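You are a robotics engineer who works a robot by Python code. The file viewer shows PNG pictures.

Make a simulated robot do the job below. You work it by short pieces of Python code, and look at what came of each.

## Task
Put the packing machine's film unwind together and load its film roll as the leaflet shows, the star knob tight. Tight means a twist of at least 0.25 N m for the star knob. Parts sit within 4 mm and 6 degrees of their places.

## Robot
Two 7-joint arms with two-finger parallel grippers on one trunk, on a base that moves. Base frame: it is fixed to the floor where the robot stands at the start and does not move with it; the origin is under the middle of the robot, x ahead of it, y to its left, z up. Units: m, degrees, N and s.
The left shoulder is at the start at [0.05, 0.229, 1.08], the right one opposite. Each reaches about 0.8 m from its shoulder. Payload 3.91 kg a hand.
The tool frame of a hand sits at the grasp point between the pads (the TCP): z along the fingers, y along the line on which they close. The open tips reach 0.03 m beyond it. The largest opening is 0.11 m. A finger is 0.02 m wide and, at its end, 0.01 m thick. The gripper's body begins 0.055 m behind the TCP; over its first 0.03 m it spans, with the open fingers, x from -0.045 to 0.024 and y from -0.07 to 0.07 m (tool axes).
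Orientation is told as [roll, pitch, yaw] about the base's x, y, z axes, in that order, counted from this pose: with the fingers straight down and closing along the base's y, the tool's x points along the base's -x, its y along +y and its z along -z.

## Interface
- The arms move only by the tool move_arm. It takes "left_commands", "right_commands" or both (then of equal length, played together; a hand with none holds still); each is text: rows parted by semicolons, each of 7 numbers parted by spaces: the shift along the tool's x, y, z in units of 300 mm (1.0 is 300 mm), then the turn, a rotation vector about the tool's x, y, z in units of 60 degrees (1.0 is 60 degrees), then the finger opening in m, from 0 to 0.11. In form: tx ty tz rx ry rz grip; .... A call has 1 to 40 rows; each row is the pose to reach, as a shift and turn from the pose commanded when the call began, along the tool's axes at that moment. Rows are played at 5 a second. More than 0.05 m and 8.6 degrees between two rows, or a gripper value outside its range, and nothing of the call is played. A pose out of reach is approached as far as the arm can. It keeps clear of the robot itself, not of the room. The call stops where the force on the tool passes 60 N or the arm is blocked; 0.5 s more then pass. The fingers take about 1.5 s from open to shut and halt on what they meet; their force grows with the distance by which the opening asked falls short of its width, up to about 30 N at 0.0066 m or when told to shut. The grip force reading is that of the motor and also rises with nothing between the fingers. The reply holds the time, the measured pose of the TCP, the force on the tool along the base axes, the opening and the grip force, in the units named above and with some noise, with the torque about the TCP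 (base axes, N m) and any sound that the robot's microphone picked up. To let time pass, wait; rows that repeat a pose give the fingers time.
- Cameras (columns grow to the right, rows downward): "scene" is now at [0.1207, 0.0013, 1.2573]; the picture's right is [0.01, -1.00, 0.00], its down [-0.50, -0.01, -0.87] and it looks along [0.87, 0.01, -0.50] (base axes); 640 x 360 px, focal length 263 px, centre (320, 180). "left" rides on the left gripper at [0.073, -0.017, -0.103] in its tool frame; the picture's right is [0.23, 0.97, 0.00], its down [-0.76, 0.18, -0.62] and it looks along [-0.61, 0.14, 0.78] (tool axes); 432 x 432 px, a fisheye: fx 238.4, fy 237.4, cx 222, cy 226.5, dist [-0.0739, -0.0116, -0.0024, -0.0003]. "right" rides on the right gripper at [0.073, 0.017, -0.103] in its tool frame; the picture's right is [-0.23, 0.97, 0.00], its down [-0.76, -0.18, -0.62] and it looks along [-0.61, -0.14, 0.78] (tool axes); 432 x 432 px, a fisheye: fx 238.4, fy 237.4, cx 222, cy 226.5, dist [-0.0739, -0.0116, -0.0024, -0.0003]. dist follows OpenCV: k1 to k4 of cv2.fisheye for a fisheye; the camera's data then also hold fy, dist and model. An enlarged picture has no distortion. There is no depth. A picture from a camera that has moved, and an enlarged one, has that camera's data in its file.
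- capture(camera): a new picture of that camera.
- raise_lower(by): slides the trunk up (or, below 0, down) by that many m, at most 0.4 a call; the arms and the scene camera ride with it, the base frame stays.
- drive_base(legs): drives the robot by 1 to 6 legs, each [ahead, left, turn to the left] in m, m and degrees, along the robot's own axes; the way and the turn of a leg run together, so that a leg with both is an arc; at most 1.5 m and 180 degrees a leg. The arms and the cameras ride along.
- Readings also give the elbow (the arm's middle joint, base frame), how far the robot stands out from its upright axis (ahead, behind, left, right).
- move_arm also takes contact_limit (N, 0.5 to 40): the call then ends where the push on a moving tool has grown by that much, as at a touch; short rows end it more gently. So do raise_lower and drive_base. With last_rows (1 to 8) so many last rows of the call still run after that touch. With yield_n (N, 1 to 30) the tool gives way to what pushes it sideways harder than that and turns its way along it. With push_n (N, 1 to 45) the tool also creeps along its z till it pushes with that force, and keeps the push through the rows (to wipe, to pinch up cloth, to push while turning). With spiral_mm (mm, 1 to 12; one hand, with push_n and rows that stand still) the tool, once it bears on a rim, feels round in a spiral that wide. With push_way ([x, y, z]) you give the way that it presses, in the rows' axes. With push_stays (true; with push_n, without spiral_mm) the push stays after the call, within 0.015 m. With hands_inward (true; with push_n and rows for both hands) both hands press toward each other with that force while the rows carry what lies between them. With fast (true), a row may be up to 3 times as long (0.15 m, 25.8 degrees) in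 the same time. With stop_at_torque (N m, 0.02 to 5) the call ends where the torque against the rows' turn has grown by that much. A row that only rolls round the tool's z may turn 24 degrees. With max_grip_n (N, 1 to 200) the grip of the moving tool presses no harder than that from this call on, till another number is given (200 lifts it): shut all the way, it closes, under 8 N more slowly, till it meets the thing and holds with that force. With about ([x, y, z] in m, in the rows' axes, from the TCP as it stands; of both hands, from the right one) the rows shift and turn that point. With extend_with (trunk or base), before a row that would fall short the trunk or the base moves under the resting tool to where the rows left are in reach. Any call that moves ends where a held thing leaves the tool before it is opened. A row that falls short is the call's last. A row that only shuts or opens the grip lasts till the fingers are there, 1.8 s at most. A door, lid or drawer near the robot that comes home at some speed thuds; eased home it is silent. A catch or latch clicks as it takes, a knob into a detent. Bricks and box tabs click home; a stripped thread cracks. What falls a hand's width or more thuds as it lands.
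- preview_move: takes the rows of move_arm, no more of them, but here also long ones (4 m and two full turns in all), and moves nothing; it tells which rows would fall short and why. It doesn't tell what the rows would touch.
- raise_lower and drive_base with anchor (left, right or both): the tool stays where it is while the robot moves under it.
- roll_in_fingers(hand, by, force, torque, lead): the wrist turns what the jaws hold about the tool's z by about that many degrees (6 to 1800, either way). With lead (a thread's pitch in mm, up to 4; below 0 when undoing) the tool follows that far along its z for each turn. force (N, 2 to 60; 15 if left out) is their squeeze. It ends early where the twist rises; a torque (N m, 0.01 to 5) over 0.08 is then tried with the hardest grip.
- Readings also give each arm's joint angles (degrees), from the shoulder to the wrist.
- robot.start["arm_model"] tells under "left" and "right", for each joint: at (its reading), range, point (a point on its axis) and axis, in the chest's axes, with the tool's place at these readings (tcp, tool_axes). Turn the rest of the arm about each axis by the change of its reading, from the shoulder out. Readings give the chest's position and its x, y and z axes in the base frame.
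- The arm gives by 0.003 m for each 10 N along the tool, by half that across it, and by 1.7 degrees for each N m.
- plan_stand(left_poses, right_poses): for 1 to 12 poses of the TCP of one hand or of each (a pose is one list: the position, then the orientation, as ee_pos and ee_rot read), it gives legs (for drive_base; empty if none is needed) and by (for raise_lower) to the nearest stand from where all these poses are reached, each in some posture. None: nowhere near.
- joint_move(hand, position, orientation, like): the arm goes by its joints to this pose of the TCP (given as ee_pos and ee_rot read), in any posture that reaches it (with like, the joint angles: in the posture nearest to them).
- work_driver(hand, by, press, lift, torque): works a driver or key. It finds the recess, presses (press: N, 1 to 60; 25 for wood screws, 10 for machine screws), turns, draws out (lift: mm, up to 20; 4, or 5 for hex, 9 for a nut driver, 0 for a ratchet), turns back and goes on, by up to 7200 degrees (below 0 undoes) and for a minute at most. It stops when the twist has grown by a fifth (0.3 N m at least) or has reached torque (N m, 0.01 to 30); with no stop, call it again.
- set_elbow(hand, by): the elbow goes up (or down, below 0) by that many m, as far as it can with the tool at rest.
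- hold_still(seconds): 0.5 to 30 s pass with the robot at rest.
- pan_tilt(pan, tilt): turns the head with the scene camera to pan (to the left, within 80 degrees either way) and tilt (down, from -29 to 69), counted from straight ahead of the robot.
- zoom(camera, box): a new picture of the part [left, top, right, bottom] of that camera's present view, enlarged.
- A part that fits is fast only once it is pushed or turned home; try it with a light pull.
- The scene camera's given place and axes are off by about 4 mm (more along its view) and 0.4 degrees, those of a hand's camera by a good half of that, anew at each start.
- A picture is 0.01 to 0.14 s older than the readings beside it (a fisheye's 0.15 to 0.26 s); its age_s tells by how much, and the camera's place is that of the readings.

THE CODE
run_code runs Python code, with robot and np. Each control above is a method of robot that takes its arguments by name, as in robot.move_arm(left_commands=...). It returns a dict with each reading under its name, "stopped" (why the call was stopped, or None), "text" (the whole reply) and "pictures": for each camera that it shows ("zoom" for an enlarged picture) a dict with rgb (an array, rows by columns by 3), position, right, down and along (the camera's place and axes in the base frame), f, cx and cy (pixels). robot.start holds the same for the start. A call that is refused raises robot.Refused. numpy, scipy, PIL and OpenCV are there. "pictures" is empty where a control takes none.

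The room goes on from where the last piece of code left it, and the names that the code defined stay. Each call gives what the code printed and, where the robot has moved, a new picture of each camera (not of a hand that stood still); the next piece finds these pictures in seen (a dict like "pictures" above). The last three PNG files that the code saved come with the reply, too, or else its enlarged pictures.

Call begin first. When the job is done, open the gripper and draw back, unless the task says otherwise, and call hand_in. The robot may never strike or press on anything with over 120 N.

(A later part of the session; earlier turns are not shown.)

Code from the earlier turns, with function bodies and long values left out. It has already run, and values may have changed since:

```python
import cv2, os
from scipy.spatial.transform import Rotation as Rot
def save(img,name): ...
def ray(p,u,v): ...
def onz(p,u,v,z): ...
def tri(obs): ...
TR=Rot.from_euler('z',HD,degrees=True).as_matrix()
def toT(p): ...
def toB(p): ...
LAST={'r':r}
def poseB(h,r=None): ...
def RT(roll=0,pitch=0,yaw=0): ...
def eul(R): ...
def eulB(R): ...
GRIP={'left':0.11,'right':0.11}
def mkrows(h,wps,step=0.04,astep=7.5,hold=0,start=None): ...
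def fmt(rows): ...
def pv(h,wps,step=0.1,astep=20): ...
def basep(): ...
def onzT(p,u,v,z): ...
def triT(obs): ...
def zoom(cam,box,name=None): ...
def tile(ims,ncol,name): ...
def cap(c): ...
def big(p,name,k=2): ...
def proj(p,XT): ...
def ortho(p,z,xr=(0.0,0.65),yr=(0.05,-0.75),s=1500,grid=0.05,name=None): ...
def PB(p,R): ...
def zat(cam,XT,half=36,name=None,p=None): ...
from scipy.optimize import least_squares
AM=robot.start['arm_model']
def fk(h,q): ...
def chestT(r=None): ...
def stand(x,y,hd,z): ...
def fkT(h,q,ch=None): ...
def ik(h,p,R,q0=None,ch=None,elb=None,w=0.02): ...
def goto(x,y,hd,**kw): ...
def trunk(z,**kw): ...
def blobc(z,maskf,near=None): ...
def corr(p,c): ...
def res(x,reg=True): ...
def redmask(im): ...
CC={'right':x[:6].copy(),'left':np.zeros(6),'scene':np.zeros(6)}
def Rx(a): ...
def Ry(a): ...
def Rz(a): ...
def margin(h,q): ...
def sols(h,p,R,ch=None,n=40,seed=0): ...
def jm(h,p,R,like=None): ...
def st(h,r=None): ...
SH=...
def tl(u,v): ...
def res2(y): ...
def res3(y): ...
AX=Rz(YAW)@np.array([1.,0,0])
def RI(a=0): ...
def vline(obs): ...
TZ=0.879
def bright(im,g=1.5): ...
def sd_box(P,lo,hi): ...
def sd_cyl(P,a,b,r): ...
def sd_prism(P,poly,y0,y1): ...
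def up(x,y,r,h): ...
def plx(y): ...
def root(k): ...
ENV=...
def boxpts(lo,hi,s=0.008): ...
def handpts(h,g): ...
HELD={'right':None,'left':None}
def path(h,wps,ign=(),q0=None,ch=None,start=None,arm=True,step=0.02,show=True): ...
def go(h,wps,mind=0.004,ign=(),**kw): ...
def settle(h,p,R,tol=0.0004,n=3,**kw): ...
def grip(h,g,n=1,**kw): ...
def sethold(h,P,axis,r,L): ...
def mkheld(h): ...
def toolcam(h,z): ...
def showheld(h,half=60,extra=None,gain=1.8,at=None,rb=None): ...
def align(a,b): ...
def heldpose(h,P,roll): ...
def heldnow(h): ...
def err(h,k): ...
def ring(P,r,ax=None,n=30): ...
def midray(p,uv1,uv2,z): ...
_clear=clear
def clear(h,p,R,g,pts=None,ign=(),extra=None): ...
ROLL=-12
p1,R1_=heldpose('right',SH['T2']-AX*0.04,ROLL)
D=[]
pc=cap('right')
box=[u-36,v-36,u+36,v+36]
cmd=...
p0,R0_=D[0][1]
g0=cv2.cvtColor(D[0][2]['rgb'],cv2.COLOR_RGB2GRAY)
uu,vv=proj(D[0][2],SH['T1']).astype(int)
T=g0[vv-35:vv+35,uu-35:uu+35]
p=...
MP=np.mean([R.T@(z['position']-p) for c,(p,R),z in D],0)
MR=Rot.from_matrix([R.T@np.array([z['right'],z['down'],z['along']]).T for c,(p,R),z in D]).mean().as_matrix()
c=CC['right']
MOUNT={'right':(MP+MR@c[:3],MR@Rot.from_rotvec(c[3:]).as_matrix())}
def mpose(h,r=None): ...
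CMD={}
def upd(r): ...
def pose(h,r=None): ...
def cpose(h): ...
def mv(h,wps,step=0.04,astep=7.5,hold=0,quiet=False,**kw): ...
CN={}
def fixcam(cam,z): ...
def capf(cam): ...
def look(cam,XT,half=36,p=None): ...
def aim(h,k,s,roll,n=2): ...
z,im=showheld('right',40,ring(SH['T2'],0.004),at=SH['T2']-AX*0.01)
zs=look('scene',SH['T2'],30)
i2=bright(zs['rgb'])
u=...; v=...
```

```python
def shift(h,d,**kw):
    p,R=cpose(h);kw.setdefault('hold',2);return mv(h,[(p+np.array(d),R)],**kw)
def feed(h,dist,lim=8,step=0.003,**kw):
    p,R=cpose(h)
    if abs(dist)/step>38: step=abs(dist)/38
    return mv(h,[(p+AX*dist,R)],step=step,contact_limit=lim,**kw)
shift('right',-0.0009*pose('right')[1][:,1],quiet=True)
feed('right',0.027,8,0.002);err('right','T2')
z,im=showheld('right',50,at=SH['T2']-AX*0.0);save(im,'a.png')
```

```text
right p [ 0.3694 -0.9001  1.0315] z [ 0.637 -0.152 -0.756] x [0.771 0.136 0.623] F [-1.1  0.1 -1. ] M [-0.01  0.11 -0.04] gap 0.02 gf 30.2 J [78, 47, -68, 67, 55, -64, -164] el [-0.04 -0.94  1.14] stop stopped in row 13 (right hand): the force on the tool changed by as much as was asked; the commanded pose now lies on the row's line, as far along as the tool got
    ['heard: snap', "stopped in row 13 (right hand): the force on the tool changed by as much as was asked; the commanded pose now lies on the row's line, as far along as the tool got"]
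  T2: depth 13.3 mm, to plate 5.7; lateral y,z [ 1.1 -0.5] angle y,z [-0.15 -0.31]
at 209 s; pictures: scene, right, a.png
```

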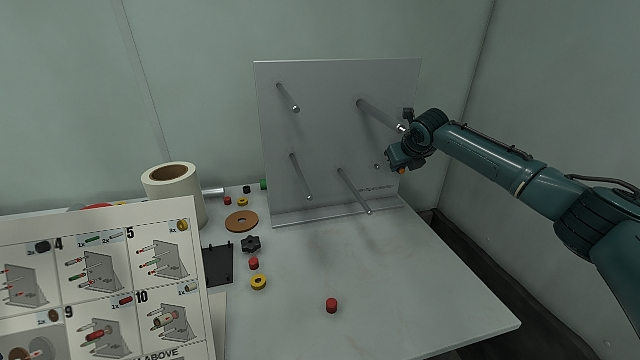

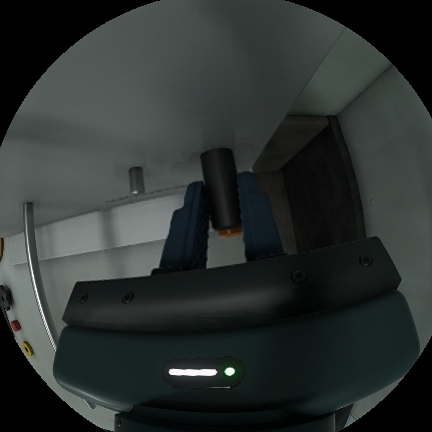

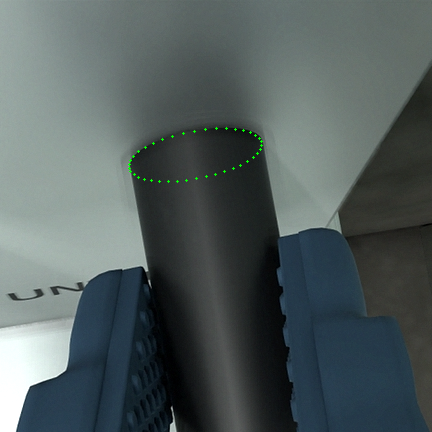

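```python
feed('right',0.008,12,0.001);err('right','T2')
upd(robot.hold_still(seconds=0.5));st('right')
feed('right',-0.006,5,0.001);err('right','T2')
upd(robot.hold_still(seconds=0.5));st('right')
```

```text
right p [ 0.3696 -0.9001  1.0315] z [ 0.635 -0.156 -0.757] x [0.773 0.136 0.62 ] F [-4.2  0.7 -0.2] M [-0.02  0.12 -0.02] gap 0.02 gf 29.9 J [78, 47, -68, 67, 55, -64, -164] el [-0.04 -0.94  1.13] stop stopped in row 6 (right hand): the force on the tool changed by as much as was asked; the commanded pose now lies on the row's line, as far along as the tool got
    ["stopped in row 6 (right hand): the force on the tool changed by as much as was asked; the commanded pose now lies on the row's line, as far along as the tool got"]
  T2: depth 13.4 mm, to plate 5.6; lateral y,z [ 0.9 -0.6] angle y,z [-0.27 -0.48]
right p [ 0.3696 -0.9001  1.0315] z [ 0.635 -0.153 -0.758] x [0.773 0.136 0.62 ] F [-3.   0.8 -0.7] M [ 0.02  0.13 -0.03] gap 0.02 gf 29.7 J [78, 47, -68, 67, 55, -64, -164] el [-0.04 -0.94  1.13] stop None
right p [ 0.3694 -0.9001  1.0315] z [ 0.639 -0.154 -0.754] x [0.769 0.137 0.624] F [ 1.   0.6 -0.6] M [ 0.04 -0.03  0.02] gap 0.02 gf 29.9 J [78, 47, -68, 67, 55, -64, -164] el [-0.04 -0.94  1.13] stop stopped in row 4 (right hand): the force on the tool changed by as much as was asked; the commanded pose now lies on the row's line, as far along as the tool got
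    ["stopped in row 4 (right hand): the force on the tool changed by as much as was asked; the commanded pose now lies on the row's line, as far along as the tool got"]
  T2: depth 13.4 mm, to plate 5.7; lateral y,z [ 1.  -0.4] angle y,z [-0.17 -0.18]
right p [ 0.3694 -0.9001  1.0315] z [ 0.637 -0.153 -0.755] x [0.77  0.137 0.623] F [-1.   3.  -1.8] M [0.03 0.02 0.  ] gap 0.02 gf 29.8 J [78, 47, -68, 67, 55, -64, -164] el [-0.04 -0.94  1.13] stop None
at 213 s; pictures: scene
```

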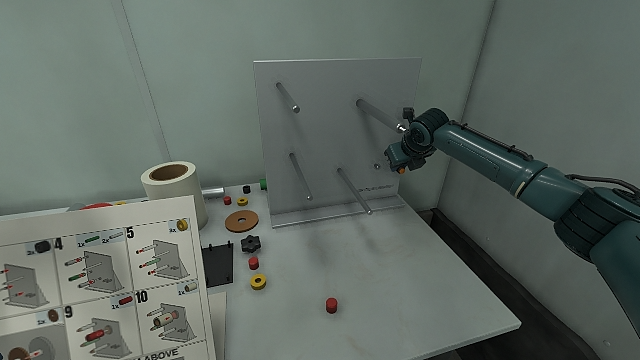

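```python
cS,aS=heldnow('right');print(cS)
grip('right',0.04);HELD['right']=None
p,R=cpose('right')
mv('right',[(p-R[:,2]*0.025,R)],step=0.01,hold=2);upd(robot.hold_still(seconds=0.5))
z=look('right',[0.405,-0.878,1.01],60);im=bright(z['rgb'],1.6)
for X,col in ((0.4125,(0,255,0)),(0.418,(255,0,255))):
    for u,v in proj(z,ring([X,SH['T1'][1],SH['T1'][2]],0.006)): cv2.circle(im,(int(u),int(v)),1,col,-1)
zs=look('scene',SH['T2'],30)
tile([im,bright(zs['rgb'])],2,'a.png')
```

```text
[ 0.4127 -0.9043  1.0098]
right p [ 0.3694 -0.9005  1.0318] z [ 0.637 -0.154 -0.755] x [0.771 0.136 0.623] F [-0.1  0.5  0.8] M [-0.03  0.01 -0.01] gap 0.0399 gf 0.0 J [78, 47, -68, 67, 55, -64, -164] el [-0.04 -0.94  1.13] stop None
right p [ 0.3548 -0.8973  1.0505] z [ 0.637 -0.154 -0.755] x [0.771 0.136 0.623] F [ 0.3 -0.9 -0.4] M [ 0.01 -0.01 -0.03] gap 0.0399 gf 0.1 J [79, 50, -68, 73, 55, -67, -162] el [-0.05 -0.95  1.14] stop None
at 216 s; pictures: scene, right, a.png
```

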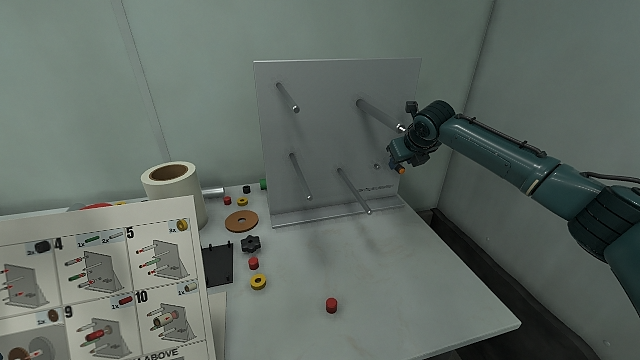

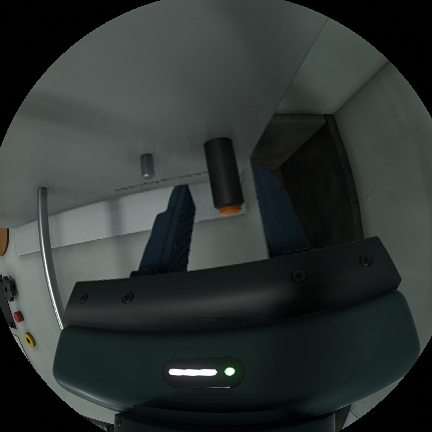

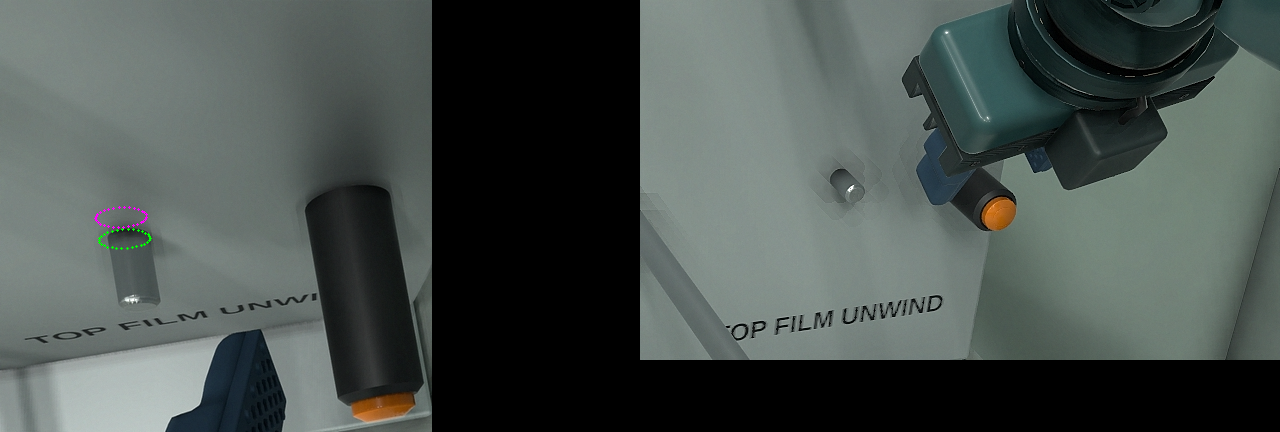

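```python
def plx(y): return 0.4099+0.009*(-0.59-y)
ENV['plate']=('box',[0.411,-0.944,TZ],[0.426,-0.541,1.292])
for k in ('T1','T2'): SH[k][0]-=0.002
ENV['sens2']=('cyl',root('T2')-AX*0.055,root('T2'),0.011)
p,R=cpose('right')
go('right',[(p-R[:,2]*0.02-AX*0.03,R),([0.16,-0.91,1.08],Ry(-45)@RT(0,0,150))])
def stand_of(r):
    (bx,by),bh=basep();x,y,hd=bx,by,bh
    for a,l,t in r['legs']:
        d=Rz(hd+t/2)@np.array([a,l,0]);x+=d[0];y+=d[1];hd+=t
    return round(x,3),round(y,3),round(hd),round(LAST['r']['chest position'][2]+r['by'],2)
for X in (0.45,0.55,0.62,0.68):
  for z in (0.92,1.1,1.25):
    r=robot.plan_stand(right_poses=[PB([X,-0.25,z],RT())])
    print(X,z,stand_of(r) if r.get('legs') is not None else r['text'])
```

```text
right p [ 0.1602 -0.9102  1.0802] z [ 0.71   0.002 -0.705] x [ 0.612 -0.496  0.616] F [-1.2 -0.2  0.1] M [0.   0.   0.01] gap 0.0399 gf 0.1 J [66, 91, -58, 119, 70, -57, -116] el [-0.24 -1.04  1.18] stop None
0.45 0.92 (np.float64(-0.238), np.float64(-0.277), 60, 1.17)
0.45 1.1 (np.float64(-0.238), np.float64(-0.277), 60, 1.17)
0.45 1.25 (np.float64(-0.238), np.float64(-0.352), 90, 1.27)
0.55 0.92 (np.float64(-0.238), np.float64(-0.277), 60, 1.17)
0.55 1.1 (np.float64(-0.238), np.float64(-0.352), 90, 1.27)
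0.55 1.25 legs: None
by: None
0.62 0.92 legs: None
by: None
0.62 1.1 legs: None
by: None
0.62 1.25 legs: None
by: None
0.68 0.92 legs: None
by: None
0.68 1.1 legs: None
by: None
0.68 1.25 legs: None
by: None
at 219 s; pictures: scene, right
```

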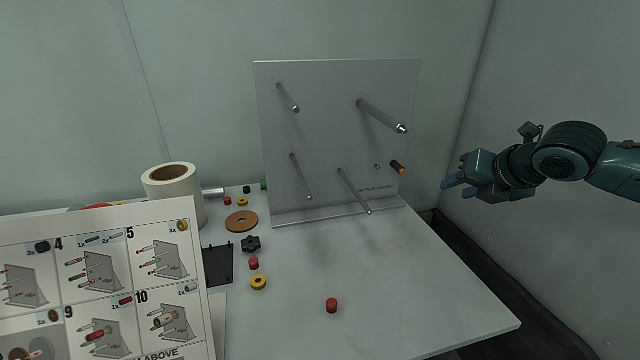

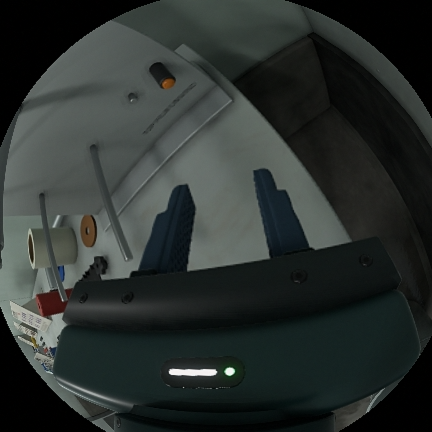

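```python
def swivel(h,p,R,ch,phi):
    c,C=ch;S=c+C@np.array([0.05,-0.229 if h=='right' else 0.229,0]);Wr=p-R[:,2]*0.19
    d=np.linalg.norm(Wr-S)
    if d>0.606: return None
    u=(Wr-S)/d;a=(0.3107**2-0.3007**2+d*d)/(2*d);r=np.sqrt(max(0.3107**2-a*a,0))
    upv=np.array([0,0,1.])-u*u[2];upv/=np.linalg.norm(upv);side=np.cross(u,upv)*(1 if h=='right' else -1)
    return S+a*u+r*(np.cos(np.radians(phi))*upv+np.sin(np.radians(phi))*side)
def ikel(h,p,R,ch,el,q0):
    rng=np.array(AM[h]['range']);q0=np.clip(np.array(q0,float),rng[:,0]+2.5,rng[:,1]-2.5)
    def f(q):
        pp,RR,pts=fkT(h,q,ch)
        return np.r_[(pp-p)*1000,np.degrees(Rot.from_matrix(RR.T@R).as_rotvec())*3,(pts[3]-el)*50]
    s=least_squares(f,q0,bounds=(rng[:,0]+2,rng[:,1]-2),max_nfev=40)
    pp,RR,pts=fkT(h,s.x,ch)
    return s.x,np.linalg.norm(pp-p)+np.degrees(Rot.from_matrix(RR.T@R).magnitude())/500,pts
def options(h,p,R,ch,g=0.05,phis=(20,45,70,95),ign=(),q0=(90,70,-70,70,80,-80,0)):
    out=[];p=np.array(p,float)
    for phi in phis:
        el=swivel(h,p,R,ch,phi)
        if el is None: continue
        q,e,pts=ikel(h,p,R,ch,el,q0)
        if e>0.002: continue
        cl=[c for c in clear(h,p,R,g,pts,ign) if c[2] in ('upper','fore')][0]
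        out.append((phi,np.round(q).astype(int),round(margin(h,q)),cl,np.round(pts[3],2)))
    return out
import time;t=time.time()
for nm,p,R in [('sensA',[0.385,-0.04,0.921],RT(0,0,0)),('sensA',[0.385,-0.04,0.921],RT(0,0,90)),('far',[0.57,-0.18,0.91],RT(0,-20,0))]:
  for hd,by in ((45,-0.05),(45,0.1),(70,-0.1),(70,-0.3)):
    for o in options('right',p,R,stand(-0.22,by,hd,1.283),ign=('sensA',)): print(nm,hd,by,o)
print(time.time()-t)
```

```text
sensA 45 -0.05 (20, array([ 104,   59, -145,   89,  101,  -48,   67]), 2, (0.0857, 'leaflet', 'upper'), array([ 0.28, -0.24,  1.31]))
sensA 45 -0.05 (45, array([ 104,   59, -145,   89,  101,  -48,   67]), 2, (0.0857, 'leaflet', 'upper'), array([ 0.28, -0.24,  1.31]))
sensA 45 -0.05 (70, array([  83,   67, -112,   89,   87,  -61,   68]), 35, (0.0565, 'leaflet', 'upper'), array([ 0.27, -0.28,  1.26]))
sensA 45 -0.05 (95, array([ 40,  65, -55,  89,  71, -78,  65]), 37, (-0.0028, 'leaflet', 'upper'), array([ 0.24, -0.3 ,  1.18]))
sensA 45 0.1 (20, array([ 111,   87, -145,   95,   88,  -57,   52]), 2, (0.0672, 'leaflet', 'upper'), array([ 0.22, -0.22,  1.28]))
sensA 45 0.1 (45, array([ 112,   88, -145,   95,   88,  -57,   52]), 2, (0.0669, 'leaflet', 'upper'), array([ 0.22, -0.22,  1.28]))
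sensA 45 0.1 (70, array([  5,  88, -35,  95,  85, -60,  52]), 49, (0.0539, 'leaflet', 'upper'), array([ 0.21, -0.23,  1.26]))
sensA 45 0.1 (95, array([-18,  70,   6,  95,  69, -79,  47]), 36, (-0.0295, 'leaflet', 'upper'), array([ 0.17, -0.24,  1.18]))
sensA 70 -0.1 (20, array([-36, 118, -31, 101, 125, -22,  58]), 29, (0.1094, 'leaflet', 'upper'), array([ 0.31, -0.14,  1.38]))
sensA 70 -0.1 (45, array([ -2, 103, -47, 101,  97, -41,  72]), 43, (0.0943, 'leaflet', 'upper'), array([ 0.3 , -0.22,  1.34]))
sensA 70 -0.1 (70, array([  99,  102, -129,  101,   82,  -60,   72]), 18, (0.0608, 'leaflet', 'upper'), array([ 0.28, -0.28,  1.26]))
sensA 70 -0.1 (95, array([ 124,  109, -145,  101,   75,  -70,   69]), 2, (0.0333, 'leaflet', 'upper'), array([ 0.27, -0.3 ,  1.22]))
sensA 70 -0.3 (20, array([ 102,   59, -145,   77,  111,  -49,   77]), 2, (0.0796, 'leaflet', 'upper'), array([ 0.31, -0.26,  1.3 ]))
sensA 70 -0.3 (45, array([ 102,   59, -145,   77,  111,  -49,   77]), 2, (0.0796, 'leaflet', 'upper'), array([ 0.31, -0.26,  1.3 ]))
sensA 70 -0.3 (70, array([  79,   67, -108,   77,   92,  -62,   80]), 39, (0.0566, 'leaflet', 'upper'), array([ 0.32, -0.3 ,  1.25]))
sensA 70 -0.3 (95, array([ 42,  64, -54,  77,  73, -78,  78]), 37, (0.018, 'leaflet', 'upper'), array([ 0.31, -0.32,  1.18]))
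sensA 45 -0.05 (20, array([ 104,   59, -145,   89,  101,  -48,  -23]), 2, (0.0857, 'leaflet', 'upper'), array([ 0.28, -0.24,  1.31]))
sensA 45 -0.05 (45, array([ 104,   59, -145,   89,  101,  -48,  -23]), 2, (0.0857, 'leaflet', 'upper'), array([ 0.28, -0.24,  1.31]))
sensA 45 -0.05 (70, array([  83,   67, -112,   89,   87,  -61,  -21]), 35, (0.0565, 'leaflet', 'upper'), array([ 0.27, -0.28,  1.26]))
sensA 45 -0.05 (95, array([ 40,  65, -55,  89,  71, -78, -25]), 37, (-0.0028, 'leaflet', 'upper'), array([ 0.24, -0.3 ,  1.18]))
sensA 45 0.1 (20, array([ 111,   87, -145,   95,   88,  -57,  -38]), 2, (0.0671, 'leaflet', 'upper'), array([ 0.22, -0.22,  1.28]))
sensA 45 0.1 (45, array([ 112,   88, -145,   95,   88,  -57,  -38]), 2, (0.0668, 'leaflet', 'upper'), array([ 0.22, -0.22,  1.28]))
sensA 45 0.1 (70, array([  5,  88, -34,  95,  85, -60, -38]), 49, (0.054, 'leaflet', 'upper'), array([ 0.21, -0.23,  1.26]))
sensA 45 0.1 (95, array([-19,  70,   6,  95,  69, -79, -42]), 36, (-0.0295, 'leaflet', 'upper'), array([ 0.17, -0.24,  1.18]))
sensA 70 -0.1 (20, array([-36, 118, -31, 101, 125, -22, -31]), 29, (0.1095, 'leaflet', 'upper'), array([ 0.31, -0.14,  1.38]))
sensA 70 -0.1 (45, array([ -2, 103, -47, 101,  97, -41, -18]), 43, (0.0943, 'leaflet', 'upper'), array([ 0.3 , -0.22,  1.34]))
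sensA 70 -0.1 (70, array([  99,  102, -129,  101,   82,  -60,  -18]), 18, (0.0608, 'leaflet', 'upper'), array([ 0.28, -0.28,  1.26]))
sensA 70 -0.1 (95, array([ 124,  109, -145,  101,   75,  -70,  -21]), 2, (0.0333, 'leaflet', 'upper'), array([ 0.27, -0.3 ,  1.22]))
sensA 70 -0.3 (20, array([ 102,   59, -145,   77,  111,  -49,  -13]), 2, (0.0796, 'leaflet', 'upper'), array([ 0.31, -0.26,  1.3 ]))
sensA 70 -0.3 (45, array([ 102,   59, -145,   77,  111,  -49,  -13]), 2, (0.0797, 'leaflet', 'upper'), array([ 0.31, -0.26,  1.3 ]))
sensA 70 -0.3 (70, array([  79,   67, -108,   77,   92,  -62,  -10]), 39, (0.0567, 'leaflet', 'upper'), array([ 0.32, -0.3 ,  1.25]))
sensA 70 -0.3 (95, array([ 42,  64, -54,  77,  73, -78, -12]), 37, (0.018, 'leaflet', 'upper'), array([ 0.31, -0.32,  1.18]))
far 45 -0.05 (20, array([  92,   62, -145,   54,  116,  -32,   32]), 2, (0.044, 'roll', 'fore'), array([ 0.28, -0.25,  1.27]))
far 45 -0.05 (45, array([  88,   64, -137,   54,  109,  -35,   34]), 10, (0.0429, 'roll', 'fore'), array([ 0.27, -0.26,  1.26]))
far 45 -0.05 (70, array([ 63,  68, -91,  54,  85, -46,  36]), 52, (0.0319, 'leaflet', 'upper'), array([ 0.26, -0.29,  1.22]))
far 45 -0.05 (95, array([ 38,  64, -45,  54,  65, -57,  33]), 52, (-0.0065, 'leaflet', 'upper'), array([ 0.24, -0.3 ,  1.17]))
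far 45 0.1 (20, array([  85,   72, -145,   43,  142,  -33,   -3]), 2, (0.044, 'roll', 'fore'), array([ 0.26, -0.16,  1.26]))
far 45 0.1 (45, array([  73,   75, -122,   43,  125,  -36,    3]), 25, (0.0439, 'roll', 'fore'), array([ 0.25, -0.17,  1.25]))
far 45 0.1 (70, array([ 37,  76, -63,  43,  98, -45,   8]), 41, (0.0209, 'leaflet', 'upper'), array([ 0.23, -0.19,  1.21]))
far 45 0.1 (95, array([ 17,  69, -21,  43,  75, -54,   7]), 41, (-0.0115, 'leaflet', 'upper'), array([ 0.22, -0.19,  1.18]))
far 70 -0.1 (20, array([-20, 100, -50,  67, 135, -19,  25]), 29, (0.0439, 'roll', 'fore'), array([ 0.31, -0.21,  1.32]))
far 70 -0.1 (45, array([  71,   99, -120,   67,  100,  -31,   40]), 27, (0.0439, 'roll', 'fore'), array([ 0.29, -0.27,  1.28]))
far 70 -0.1 (70, array([ 116,  108, -143,   67,   79,  -45,   40]), 4, (0.0376, 'roll', 'fore'), array([ 0.27, -0.3 ,  1.23]))
far 70 -0.1 (95, array([ 137,  119, -141,   67,   62,  -58,   34]), 6, (-0.0039, 'leaflet', 'upper'), array([ 0.24, -0.31,  1.17]))
far 70 -0.3 (20, array([  94,   72, -145,   59,  101,  -37,   60]), 2, (0.0404, 'roll', 'fore'), array([ 0.32, -0.33,  1.28]))
far 70 -0.3 (45, array([  92,   73, -141,   59,   98,  -38,   61]), 6, (0.0396, 'roll', 'fore'), array([ 0.32, -0.33,  1.27]))
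far 70 -0.3 (70, array([ 47,  77, -75,  59,  77, -51,  60]), 57, (0.0333, 'roll', 'fore'), array([ 0.32, -0.37,  1.23]))
far 70 -0.3 (95, array([ 16,  69, -23,  59,  58, -62,  54]), 53, (0.0129, 'leaflet', 'upper'), array([ 0.3 , -0.38,  1.17]))
10.385622262954712
at 219 s; pictures: none, as the robot has not moved
```

```python
def body_clear(x,y,hd,z,ign=()):
    ch=stand(x,y,hd,z);out=[]
    for h in ('left','right'):
        p,R,pts=fkT(h,LAST['r'][h+'_joint angles'],ch)
        out+=[(d,n,h+' '+k) for d,n,k in clear(h,p,R,GRIP[h],pts,ign,HELD[h])[:2]]
    out.append((round(float(np.hypot(x+0.63,y+1.05)-0.22-0.25),3),'bin','legs'))
    out.sort();return out
def drive(wps,mind=0.02,dry=False,ign=()):
    (x,y),hd=basep();z=LAST['r']['chest position'][2];legs=[];worst=[]
    for w in wps:
        x1,y1,h1=w;h1=hd if h1 is None else h1
        d=Rz(-hd)@np.array([x1-x,y1-y,0])
        if np.linalg.norm(d)>0.005:
            legs.append([float(d[0]),float(d[1]),0])
            for t in np.linspace(0,1,int(np.linalg.norm(d)/0.03)+2)[1:]: worst.append(body_clear(x+(x1-x)*t,y+(y1-y)*t,hd,z,ign)[0])
            x,y=x1,y1
        if abs(h1-hd)>0.7:
            legs.append([0,0,float(h1-hd)])
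            for t in np.linspace(0,1,int(abs(h1-hd)/3)+2)[1:]: worst.append(body_clear(x,y,hd+(h1-hd)*t,z,ign)[0])
            hd=h1
    if not legs: return
    worst.sort();print('drive clearance',worst[0])
    if dry: return
    if worst[0][0]<mind: raise Exception('drive not clear')
    CMD.clear();upd(robot.drive_base(legs=legs));print('base',np.round(basep()[0],3),round(basep()[1],1),LAST['r']['stopped'])
    if LAST['r']['stopped']: raise Exception('drive stopped')
def trunk(z,**kw):
    z0=LAST['r']['chest position'][2];dz=min(z-z0,LAST['r']['trunk travel left (down, up)'][1]-0.001)
    if abs(dz)>0.004:
        if 'anchor' not in kw:
            (x,y),hd=basep();w=min(body_clear(x,y,hd,z0+dz*t)[0] for t in (0.25,0.5,0.75,1))
            if w[0]<0.008: raise Exception(f'trunk not clear {w}')
        CMD.clear();upd(robot.raise_lower(by=float(dz),**kw))
    print('chest z',LAST['r']['chest position'][2],LAST['r']['stopped'])
def head(P):
    (x,y),hd=basep();d=np.array(P)-[x,y,LAST['r']['chest position'][2]+0.2]
    pan=np.degrees(np.arctan2(d[1],d[0]))-hd;t=np.degrees(np.arctan2(-d[2],np.hypot(d[0],d[1])-0.1))
    upd(robot.pan_tilt(pan=float(np.clip(pan,-80,80)),tilt=float(np.clip(t,-29,69))))
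drive([(-0.48,-0.42,0)])
trunk(1.283)
go('right',[([0.05,-0.80,1.25],RT(0,-45,0))])
drive([(-0.48,-0.42,45),(-0.48,-0.05,45),(-0.30,-0.05,45)])
head([0.3,-0.1,0.9]);st('right')
```

```text
drive clearance (0.0896, 'SP', 'right body')
base [-0.475 -0.417] -0.4 None
chest z 1.282 None
right p [ 0.0492 -0.7997  1.2501] z [ 0.71   0.005 -0.705] x [-0.705 -0.001 -0.71 ] F [ 0.9 -1.1  0.2] M [0.01 0.02 0.03] gap 0.0399 gf 0.0 J [72, 73, -49, 109, 68, -76, 32] el [-0.32 -0.94  1.26] stop None
drive clearance (0.0176, 'S1', 'right fing')
Traceback (most recent call last):
  File "code48", line 43, in <module>
    drive([(-0.48,-0.42,45),(-0.48,-0.05,45),(-0.30,-0.05,45)])
    ~~~~~^^^^^^^^^^^^^^^^^^^^^^^^^^^^^^^^^^^^^^^^^^^^^^^^^^^^^^
  File "code48", line 25, in drive
    if worst[0][0]<mind: raise Exception('drive not clear')
                         ^^^^^^^^^^^^^^^^^^^^^^^^^^^^^^^^^^
Exception: drive not clear
at 227 s; pictures: scene, right, left
```

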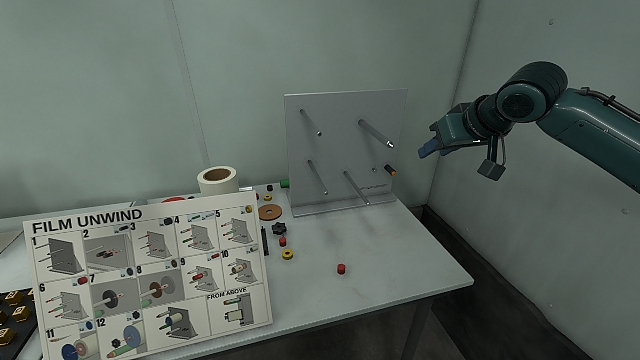

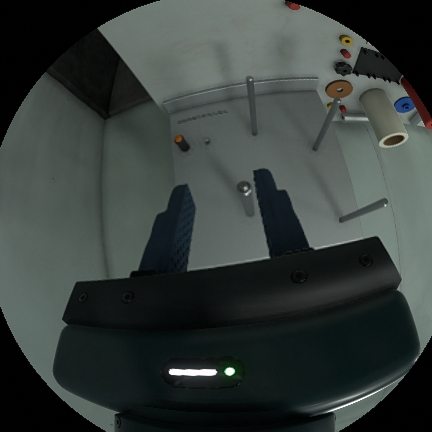

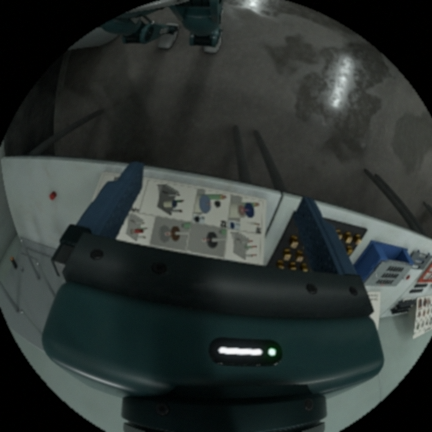

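```python
drive([(-0.48,-0.08,0),(-0.48,-0.08,45)])
go('right',[([0.12,-0.12,1.26],RT(0,-35,10))])
drive([(-0.30,-0.08,45)])
head([0.3,-0.1,0.9]);st('right');st('left')
```

```text
drive clearance (0.0728, 'leaflet', 'right fing')
base [-0.483 -0.078] 45.2 None
right p [ 0.1192 -0.1203  1.2596] z [ 0.565  0.1   -0.819] x [-0.807 -0.142 -0.574] F [ 0.8  0.1 -0.5] M [-0.    0.01 -0.01] gap 0.0399 gf 0.1 J [73, 89, -45, 122, 72, -100, 62] el [-0.05 -0.4   1.29] stop None
drive clearance (0.0767, 'leaflet', 'right upper')
base [-0.299 -0.081] 45.1 None
right p [ 0.2999 -0.1262  1.2589] z [ 0.563  0.1   -0.82 ] x [-0.807 -0.145 -0.572] F [0.  0.9 0. ] M [ 0.02  0.01 -0.02] gap 0.0399 gf 0.1 J [73, 89, -45, 122, 72, -100, 61] el [ 0.13 -0.41  1.29] stop None
left p [-0.2859  0.2857  1.2663] z [ 0.009  0.006 -1.   ] x [-0.706 -0.708 -0.01 ] F [ 0.3  0.  -0.2] M [-0.01 -0.    0.05] gap 0.11 gf 0.1 J [125, 68, -86, 133, -55, 106, -110] el [-0.55  0.39  1.36] stop None
at 238 s; pictures: scene, right, left
```

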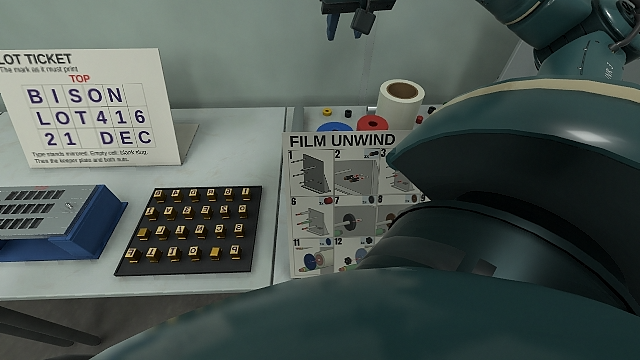

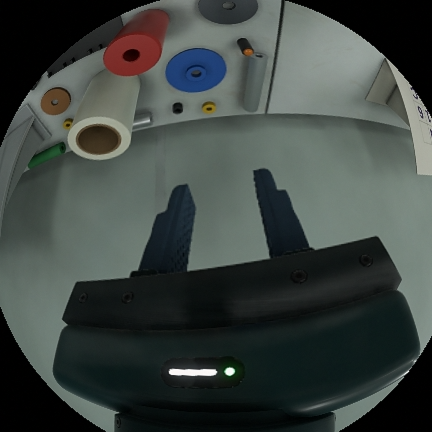

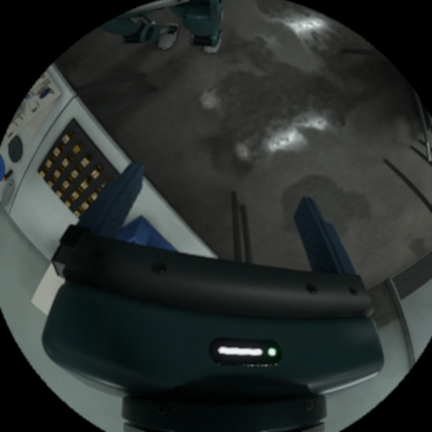

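```python
pL,RL=pose('left');LPARK=(LAST['r']['left_joint angles'])
Rl=Rz(45)@RT(0,40,0)
path('left',[(pL+Rz(45)@np.array([0.05,-0.05,-0.05]),Rl)])
mv('left',[(pL+Rz(45)@np.array([0.05,-0.05,-0.05]),Rl)],hold=2)
A=cap('left');big(A,'a.png')
```

```text
path 6 [(0.3495, ('table', 'fing'), 5), (0.3643, ('table', 'body'), 5), (0.3851, ('leaflet', 'fing'), 5)] ikerr 0 margin 3 q [ 107.8   46.7  -98.   104.7  -41.3  111.8 -115. ]
left p [-0.2164  0.2856  1.216 ] z [-0.456 -0.457 -0.764] x [-0.539 -0.541  0.645] F [0.7 0.3 0.3] M [ 0.01  0.01 -0.01] gap 0.11 gf 0.1 J [107, 47, -97, 105, -42, 112, -115] el [-0.43  0.42  1.34] stop None
at 239 s; pictures: scene, left, a.png
```

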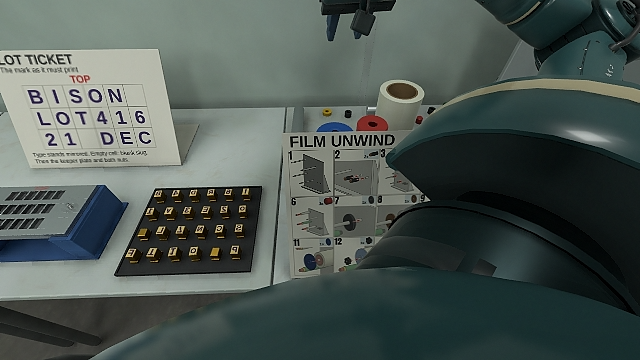

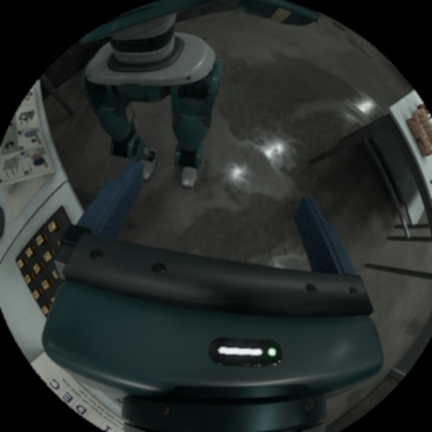

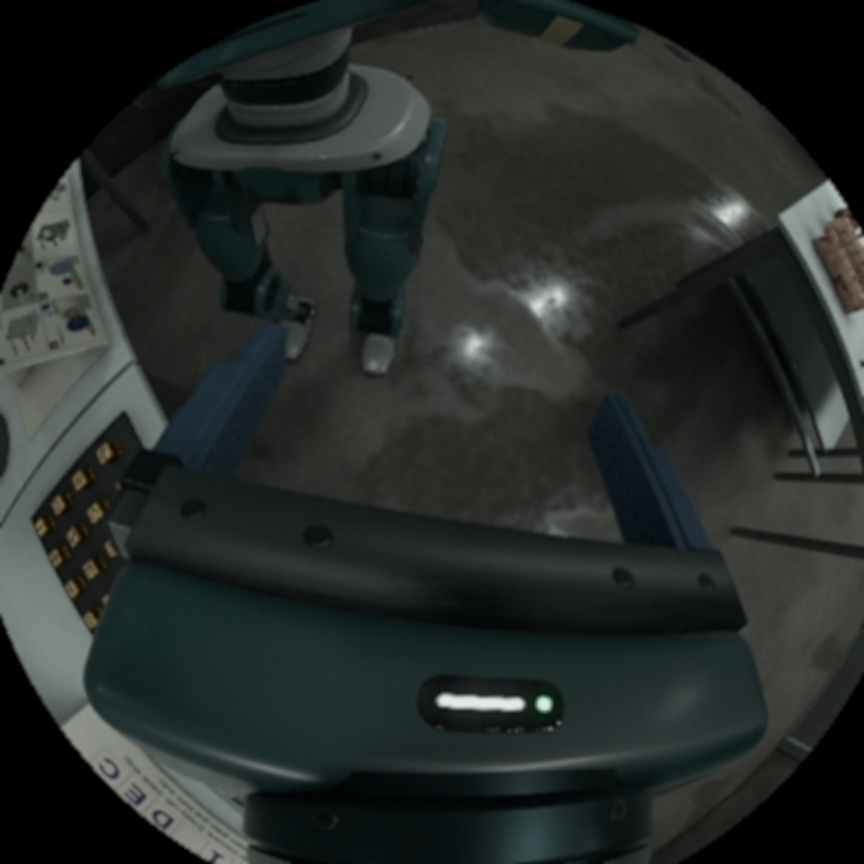

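```python
print('toe',onzT(A,295/2,360/2,0.02),onzT(A,376/2,372/2,0.02))
for z in (0.35,0.45,0.55): print('knee',onzT(A,228/2,305/2,z),onzT(A,372/2,330/2,z))
for z in (0.8,0.9,0.95): print('hip',onzT(A,165/2,158/2,z),onzT(A,443/2,125/2,z))
print(basep())
mv('left',[(pL,RL)])
```

```text
toe [-0.1667 -0.0838  0.02  ] [-0.3387  0.0799  0.02  ]
knee [-0.1106 -0.202   0.35  ] [-0.347   0.0471  0.35  ]
knee [-0.1192 -0.1533  0.45  ] [-0.3318  0.0706  0.45  ]
knee [-0.1278 -0.1046  0.55  ] [-0.3165  0.0941  0.55  ]
hip [-0.1666 -0.3163  0.8   ] [-0.5422 -0.0805  0.8   ]
hip [-0.172 -0.206  0.9  ] [-0.4782 -0.0138  0.9   ]
hip [-0.1747 -0.1509  0.95  ] [-0.4462  0.0195  0.95  ]
(array([-0.2988, -0.0813]), 45.10000000000001)
left p [-0.2859  0.2859  1.2664] z [ 0.011  0.011 -1.   ] x [-0.705 -0.709 -0.016] F [ 0.5 -0.7  0.8] M [-0.01  0.01 -0.01] gap 0.11 gf 0.0 J [124, 68, -85, 132, -55, 107, -110] el [-0.55  0.39  1.36] stop None
at 241 s; pictures: scene, left
```

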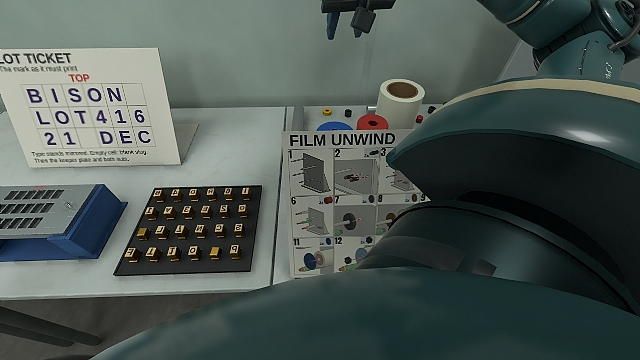

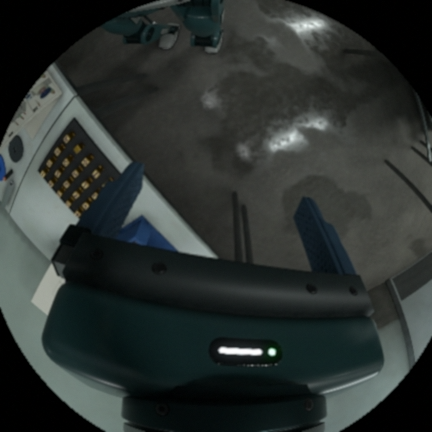

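```python
drive([(-0.25,-0.08,45)])
go('right',[([0.38,-0.08,1.18],RT(0,-15,0),0.045)])
print(clear('right',*pose('right'),0.045,fkT('right',LAST['r']['right_joint angles'])[2])[:3])
go('right',[([0.375,-0.045,1.08],RT(0,0,0))],hold=2)
def now(h='right',ign=()): print('clear now',clear(h,*pose(h),GRIP[h],fkT(h,LAST['r'][h+'_joint angles'])[2],ign,HELD[h])[:3])
now();upd(robot.hold_still(seconds=0.5))
PF1=capf('right');big(PF1,'a.png')
```

```text
drive clearance (0.0741, 'leaflet', 'right upper')
base [-0.27  -0.083] 45.0 stopped in leg 1: the robot was blocked (the scanner: something stands in the base's way); the commanded pose is now the measured one
Traceback (most recent call last):
  File "code52", line 2, in <module>
    drive([(-0.25,-0.08,45)])
    ~~~~~^^^^^^^^^^^^^^^^^^^^
  File "code48", line 27, in drive
    if LAST['r']['stopped']: raise Exception('drive stopped')
                             ^^^^^^^^^^^^^^^^^^^^^^^^^^^^^^^^
Exception: drive stopped
at 244 s; pictures: scene, right, left
```

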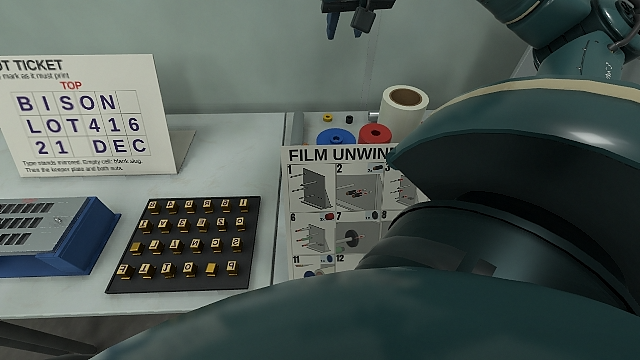

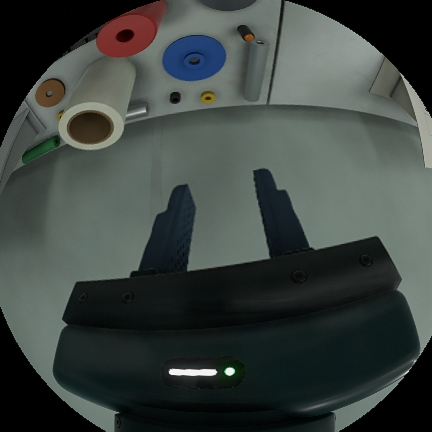

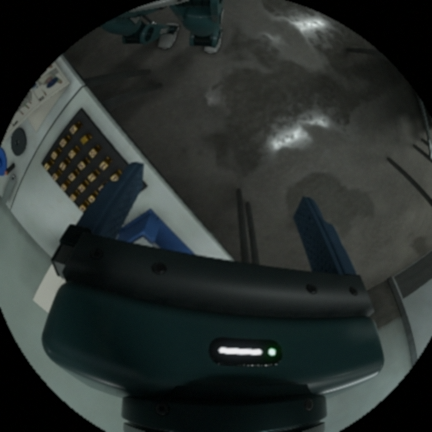

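```python
def now(h='right',ign=()): print('clear now',clear(h,*pose(h),GRIP[h],fkT(h,LAST['r'][h+'_joint angles'])[2],ign,HELD[h])[:3])
go('right',[([0.38,-0.08,1.18],RT(0,-15,0),0.045)]);now()
go('right',[([0.375,-0.045,1.08],RT(0,0,0))],hold=2)
now();upd(robot.hold_still(seconds=0.5))
PF1=capf('right');big(PF1,'a.png')
```

```text
right p [ 0.3798 -0.0798  1.1793] z [ 0.255 -0.005 -0.967] x [-0.967  0.007 -0.255] F [ 0.1 -0.7  0.4] M [-0.02  0.04  0.  ] gap 0.0452 gf 0.1 J [70, 71, -49, 98, 72, -106, 65] el [ 0.21 -0.33  1.25] stop None
    ['stops so far: 1']
clear now [(0.0454, 'leaflet', 'upper'), (0.0687, 'leaflet', 'fore'), (0.1324, 'leaflet', 'cam')]
right p [ 0.3731 -0.0445  1.0777] z [ 0.003  0.002 -1.   ] x [-1.    -0.002 -0.003] F [-0.   0.4 -0.3] M [ 0.02 -0.03  0.  ] gap 0.0452 gf 0.1 J [61, 63, -52, 86, 76, -101, 63] el [ 0.22 -0.3   1.22] stop None
    ['stops so far: 1']
clear now [(0.0183, 'leaflet', 'upper'), (0.0431, 'leaflet', 'fore'), (0.1019, 'mandrel', 'fing')]
at 247 s; pictures: scene, right, a.png
```

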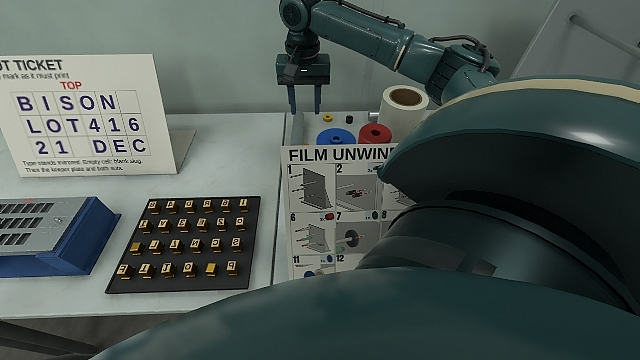

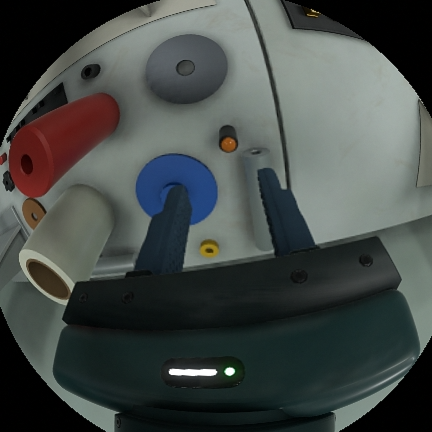

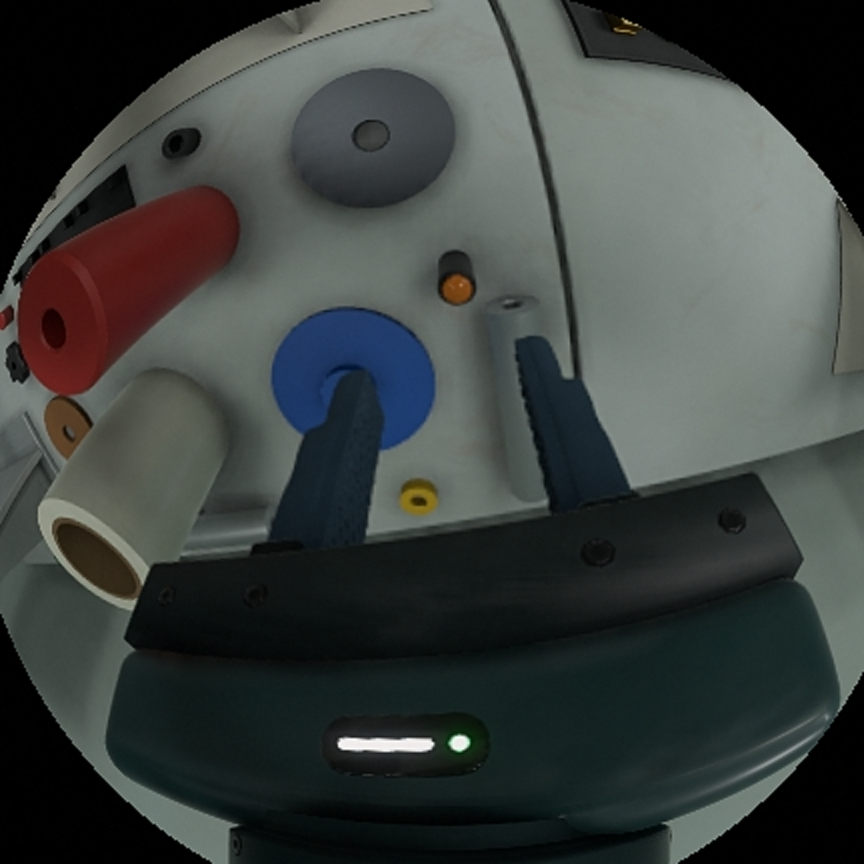

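```python
def elbow(h,by):
    upd(robot.set_elbow(hand=h,by=float(by)));st(h)
elbow('right',0.11);now()
upd(robot.hold_still(seconds=0.5))
P=onzT(PF1,457/2,287/2,TZ+0.055);print(P)
Z1=look('right',P-[0,0,0.02],36)
Z2=look('right',[0.29,-0.06,TZ+0.01],55)
Z3=look('right',[0.45,-0.125,TZ+0.01],60)
tile([bright(z['rgb'],1.7) for z in (Z1,Z2,Z3)],3,'a.png')
```

```text
right p [ 0.3729 -0.0443  1.0782] z [ 0.005  0.002 -1.   ] x [-1.    -0.002 -0.005] F [ 0.4 -0.2  0.7] M [-0.02  0.01 -0.01] gap 0.0452 gf 0.2 J [112, 64, -123, 86, 100, -78, 64] el [ 0.22 -0.3   1.33] stop None
    ['stops so far: 1']
clear now [(0.1003, 'leaflet', 'upper'), (0.1022, 'mandrel', 'fing'), (0.1077, 'leaflet', 'cam')]
[ 0.3811 -0.0396  0.934 ]
at 250 s; pictures: scene, a.png
```

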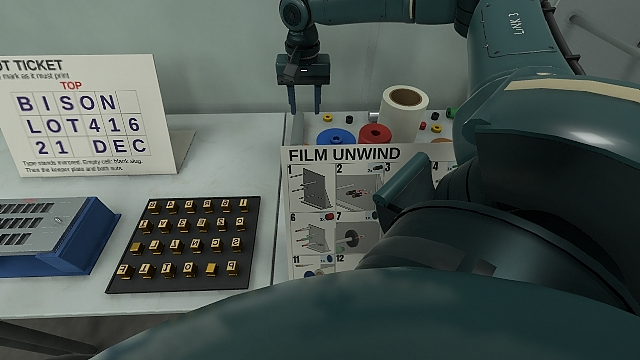

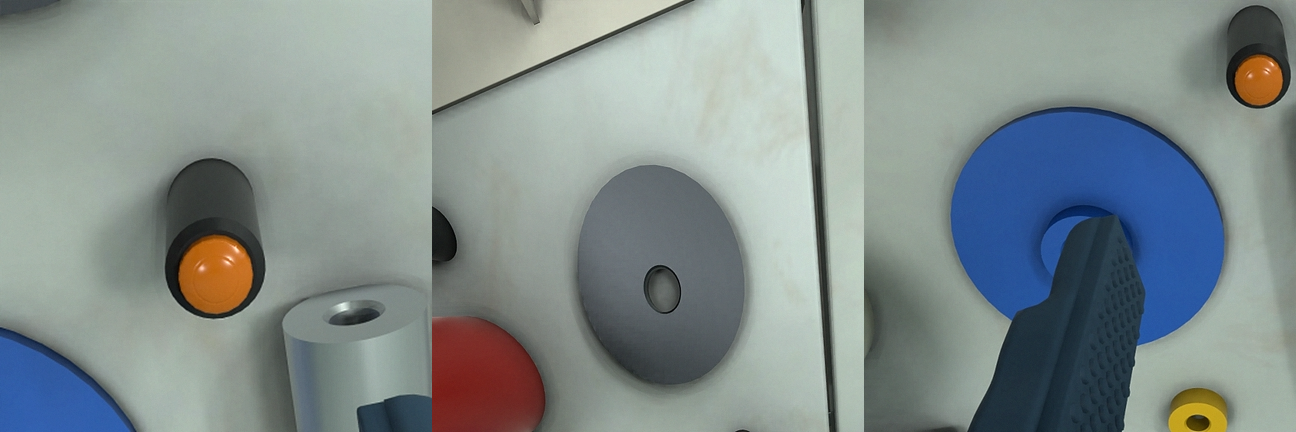

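```python
def armclear(h='right'):
    return [c for c in clear(h,*pose(h),GRIP[h],fkT(h,LAST['r'][h+'_joint angles'])[2],('table',)) if c[2] in ('upper','fore')][0]
def creep(h,p,R=None,g=None,seg=0.04,ign=(),mind=0.002,want=0.045,step=0.02,**kw):
    p0,R0_=cpose(h);p=np.array(p,float);R=R0_ if R is None else R
    rv=Rot.from_matrix(R0_.T@R).as_rotvec();n=int(max(1,np.ceil(np.linalg.norm(p-p0)/seg),np.ceil(np.degrees(np.linalg.norm(rv))/20)))
    for i in range(1,n+1):
        w=[(p0+(p-p0)*i/n,R0_@Rot.from_rotvec(rv*i/n).as_matrix(),g)]
        go(h,w,mind=mind,ign=ign,quiet=True,step=step,hold=2 if i==n else 0,**kw)
        c=armclear(h)
        if c[0]<want and c[1] in ('leaflet','roll','mandrel') and i<n and margin(h,np.array(LAST['r'][h+'_joint angles']))>8:
            upd(robot.set_elbow(hand=h,by=0.03));print('  elbow up',c,'->',armclear(h))
    st(h);print('  arm',armclear(h))
_st=st
def st(h,r=None):
    r=dict(r or LAST['r']);r['text']='\n'.join(l for l in r['text'].split('\n') if not l.startswith('stops so far') and not l.startswith('stopped in'))
    p,R=pose(h)
    print(h,'p',p,'z',np.round(R[:,2],2),'x',np.round(R[:,0],2),'F',np.round(TR.T@np.array(r[h+'_ft_force']),1),'M',np.round(TR.T@np.array(r[h+'_moment']),2),'gap',r[h+'_finger_gap'],'gf',r[h+'_finger_force'],'J',[int(round(a)) for a in r[h+'_joint angles']],'el',np.round(toT(r[h+'_elbow']),2),(r['stopped'] or '')[:110])
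    ex=[l for l in r['text'].split('\n') if not any(l.startswith(k) for k in ('clock','left_','right_','trunk travel','robot x','stands out','chest','head pan','left joints allow','right joints allow'))]
    if ex: print('   ',ex)
SENS=onzT(Z1,215,268,0.9286);print(SENS)
Rg=RT(0,0,0)
creep('right',[SENS[0],SENS[1],0.99],Rg,0.04)
creep('right',[SENS[0],SENS[1],TZ+0.042],Rg,0.04,ign=('sensA',))
upd(robot.hold_still(seconds=0.5))
def over(z,*rings,g=1.8):
    im=bright(z['rgb'],g)
    for i,Q in enumerate(rings):
        for u,v in proj(z,Q):
            if abs(u)<2000 and abs(v)<2000: cv2.circle(im,(int(round(u)),int(round(v))),1,[(0,255,0),(255,0,255)][i%2],-1)
    return im
ZU=[0,0,1]
Z1=look('right',[SENS[0],SENS[1],0.91],60);save(over(Z1,ring([SENS[0],SENS[1],TZ],0.011,ZU),ring([SENS[0],SENS[1],0.9275],0.011,ZU)),'a.png')
```

```text
[ 0.3831 -0.0398  0.9286]
right p [ 0.3828 -0.0396  0.9896] z [ 0.  0. -1.] x [-1. -0. -0.] F [-0.1  0.8 -0.7] M [ 0.   -0.01  0.  ] gap 0.0402 gf 0.1 J [99, 60, -122, 80, 99, -67, 62] el [ 0.23 -0.27  1.3 ] 
  arm (0.0791, 'leaflet', 'upper')
right p [ 0.383 -0.04   0.921] z [-0.01  0.01 -1.  ] x [-1.    0.    0.01] F [ 0.5 -0.6 -0.9] M [-0.03 -0.01  0.01] gap 0.0402 gf 0.1 J [89, 57, -121, 74, 100, -59, 60] el [ 0.24 -0.25  1.26] 
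  arm (0.0577, 'leaflet', 'upper')
at 254 s; pictures: scene, right, a.png
```

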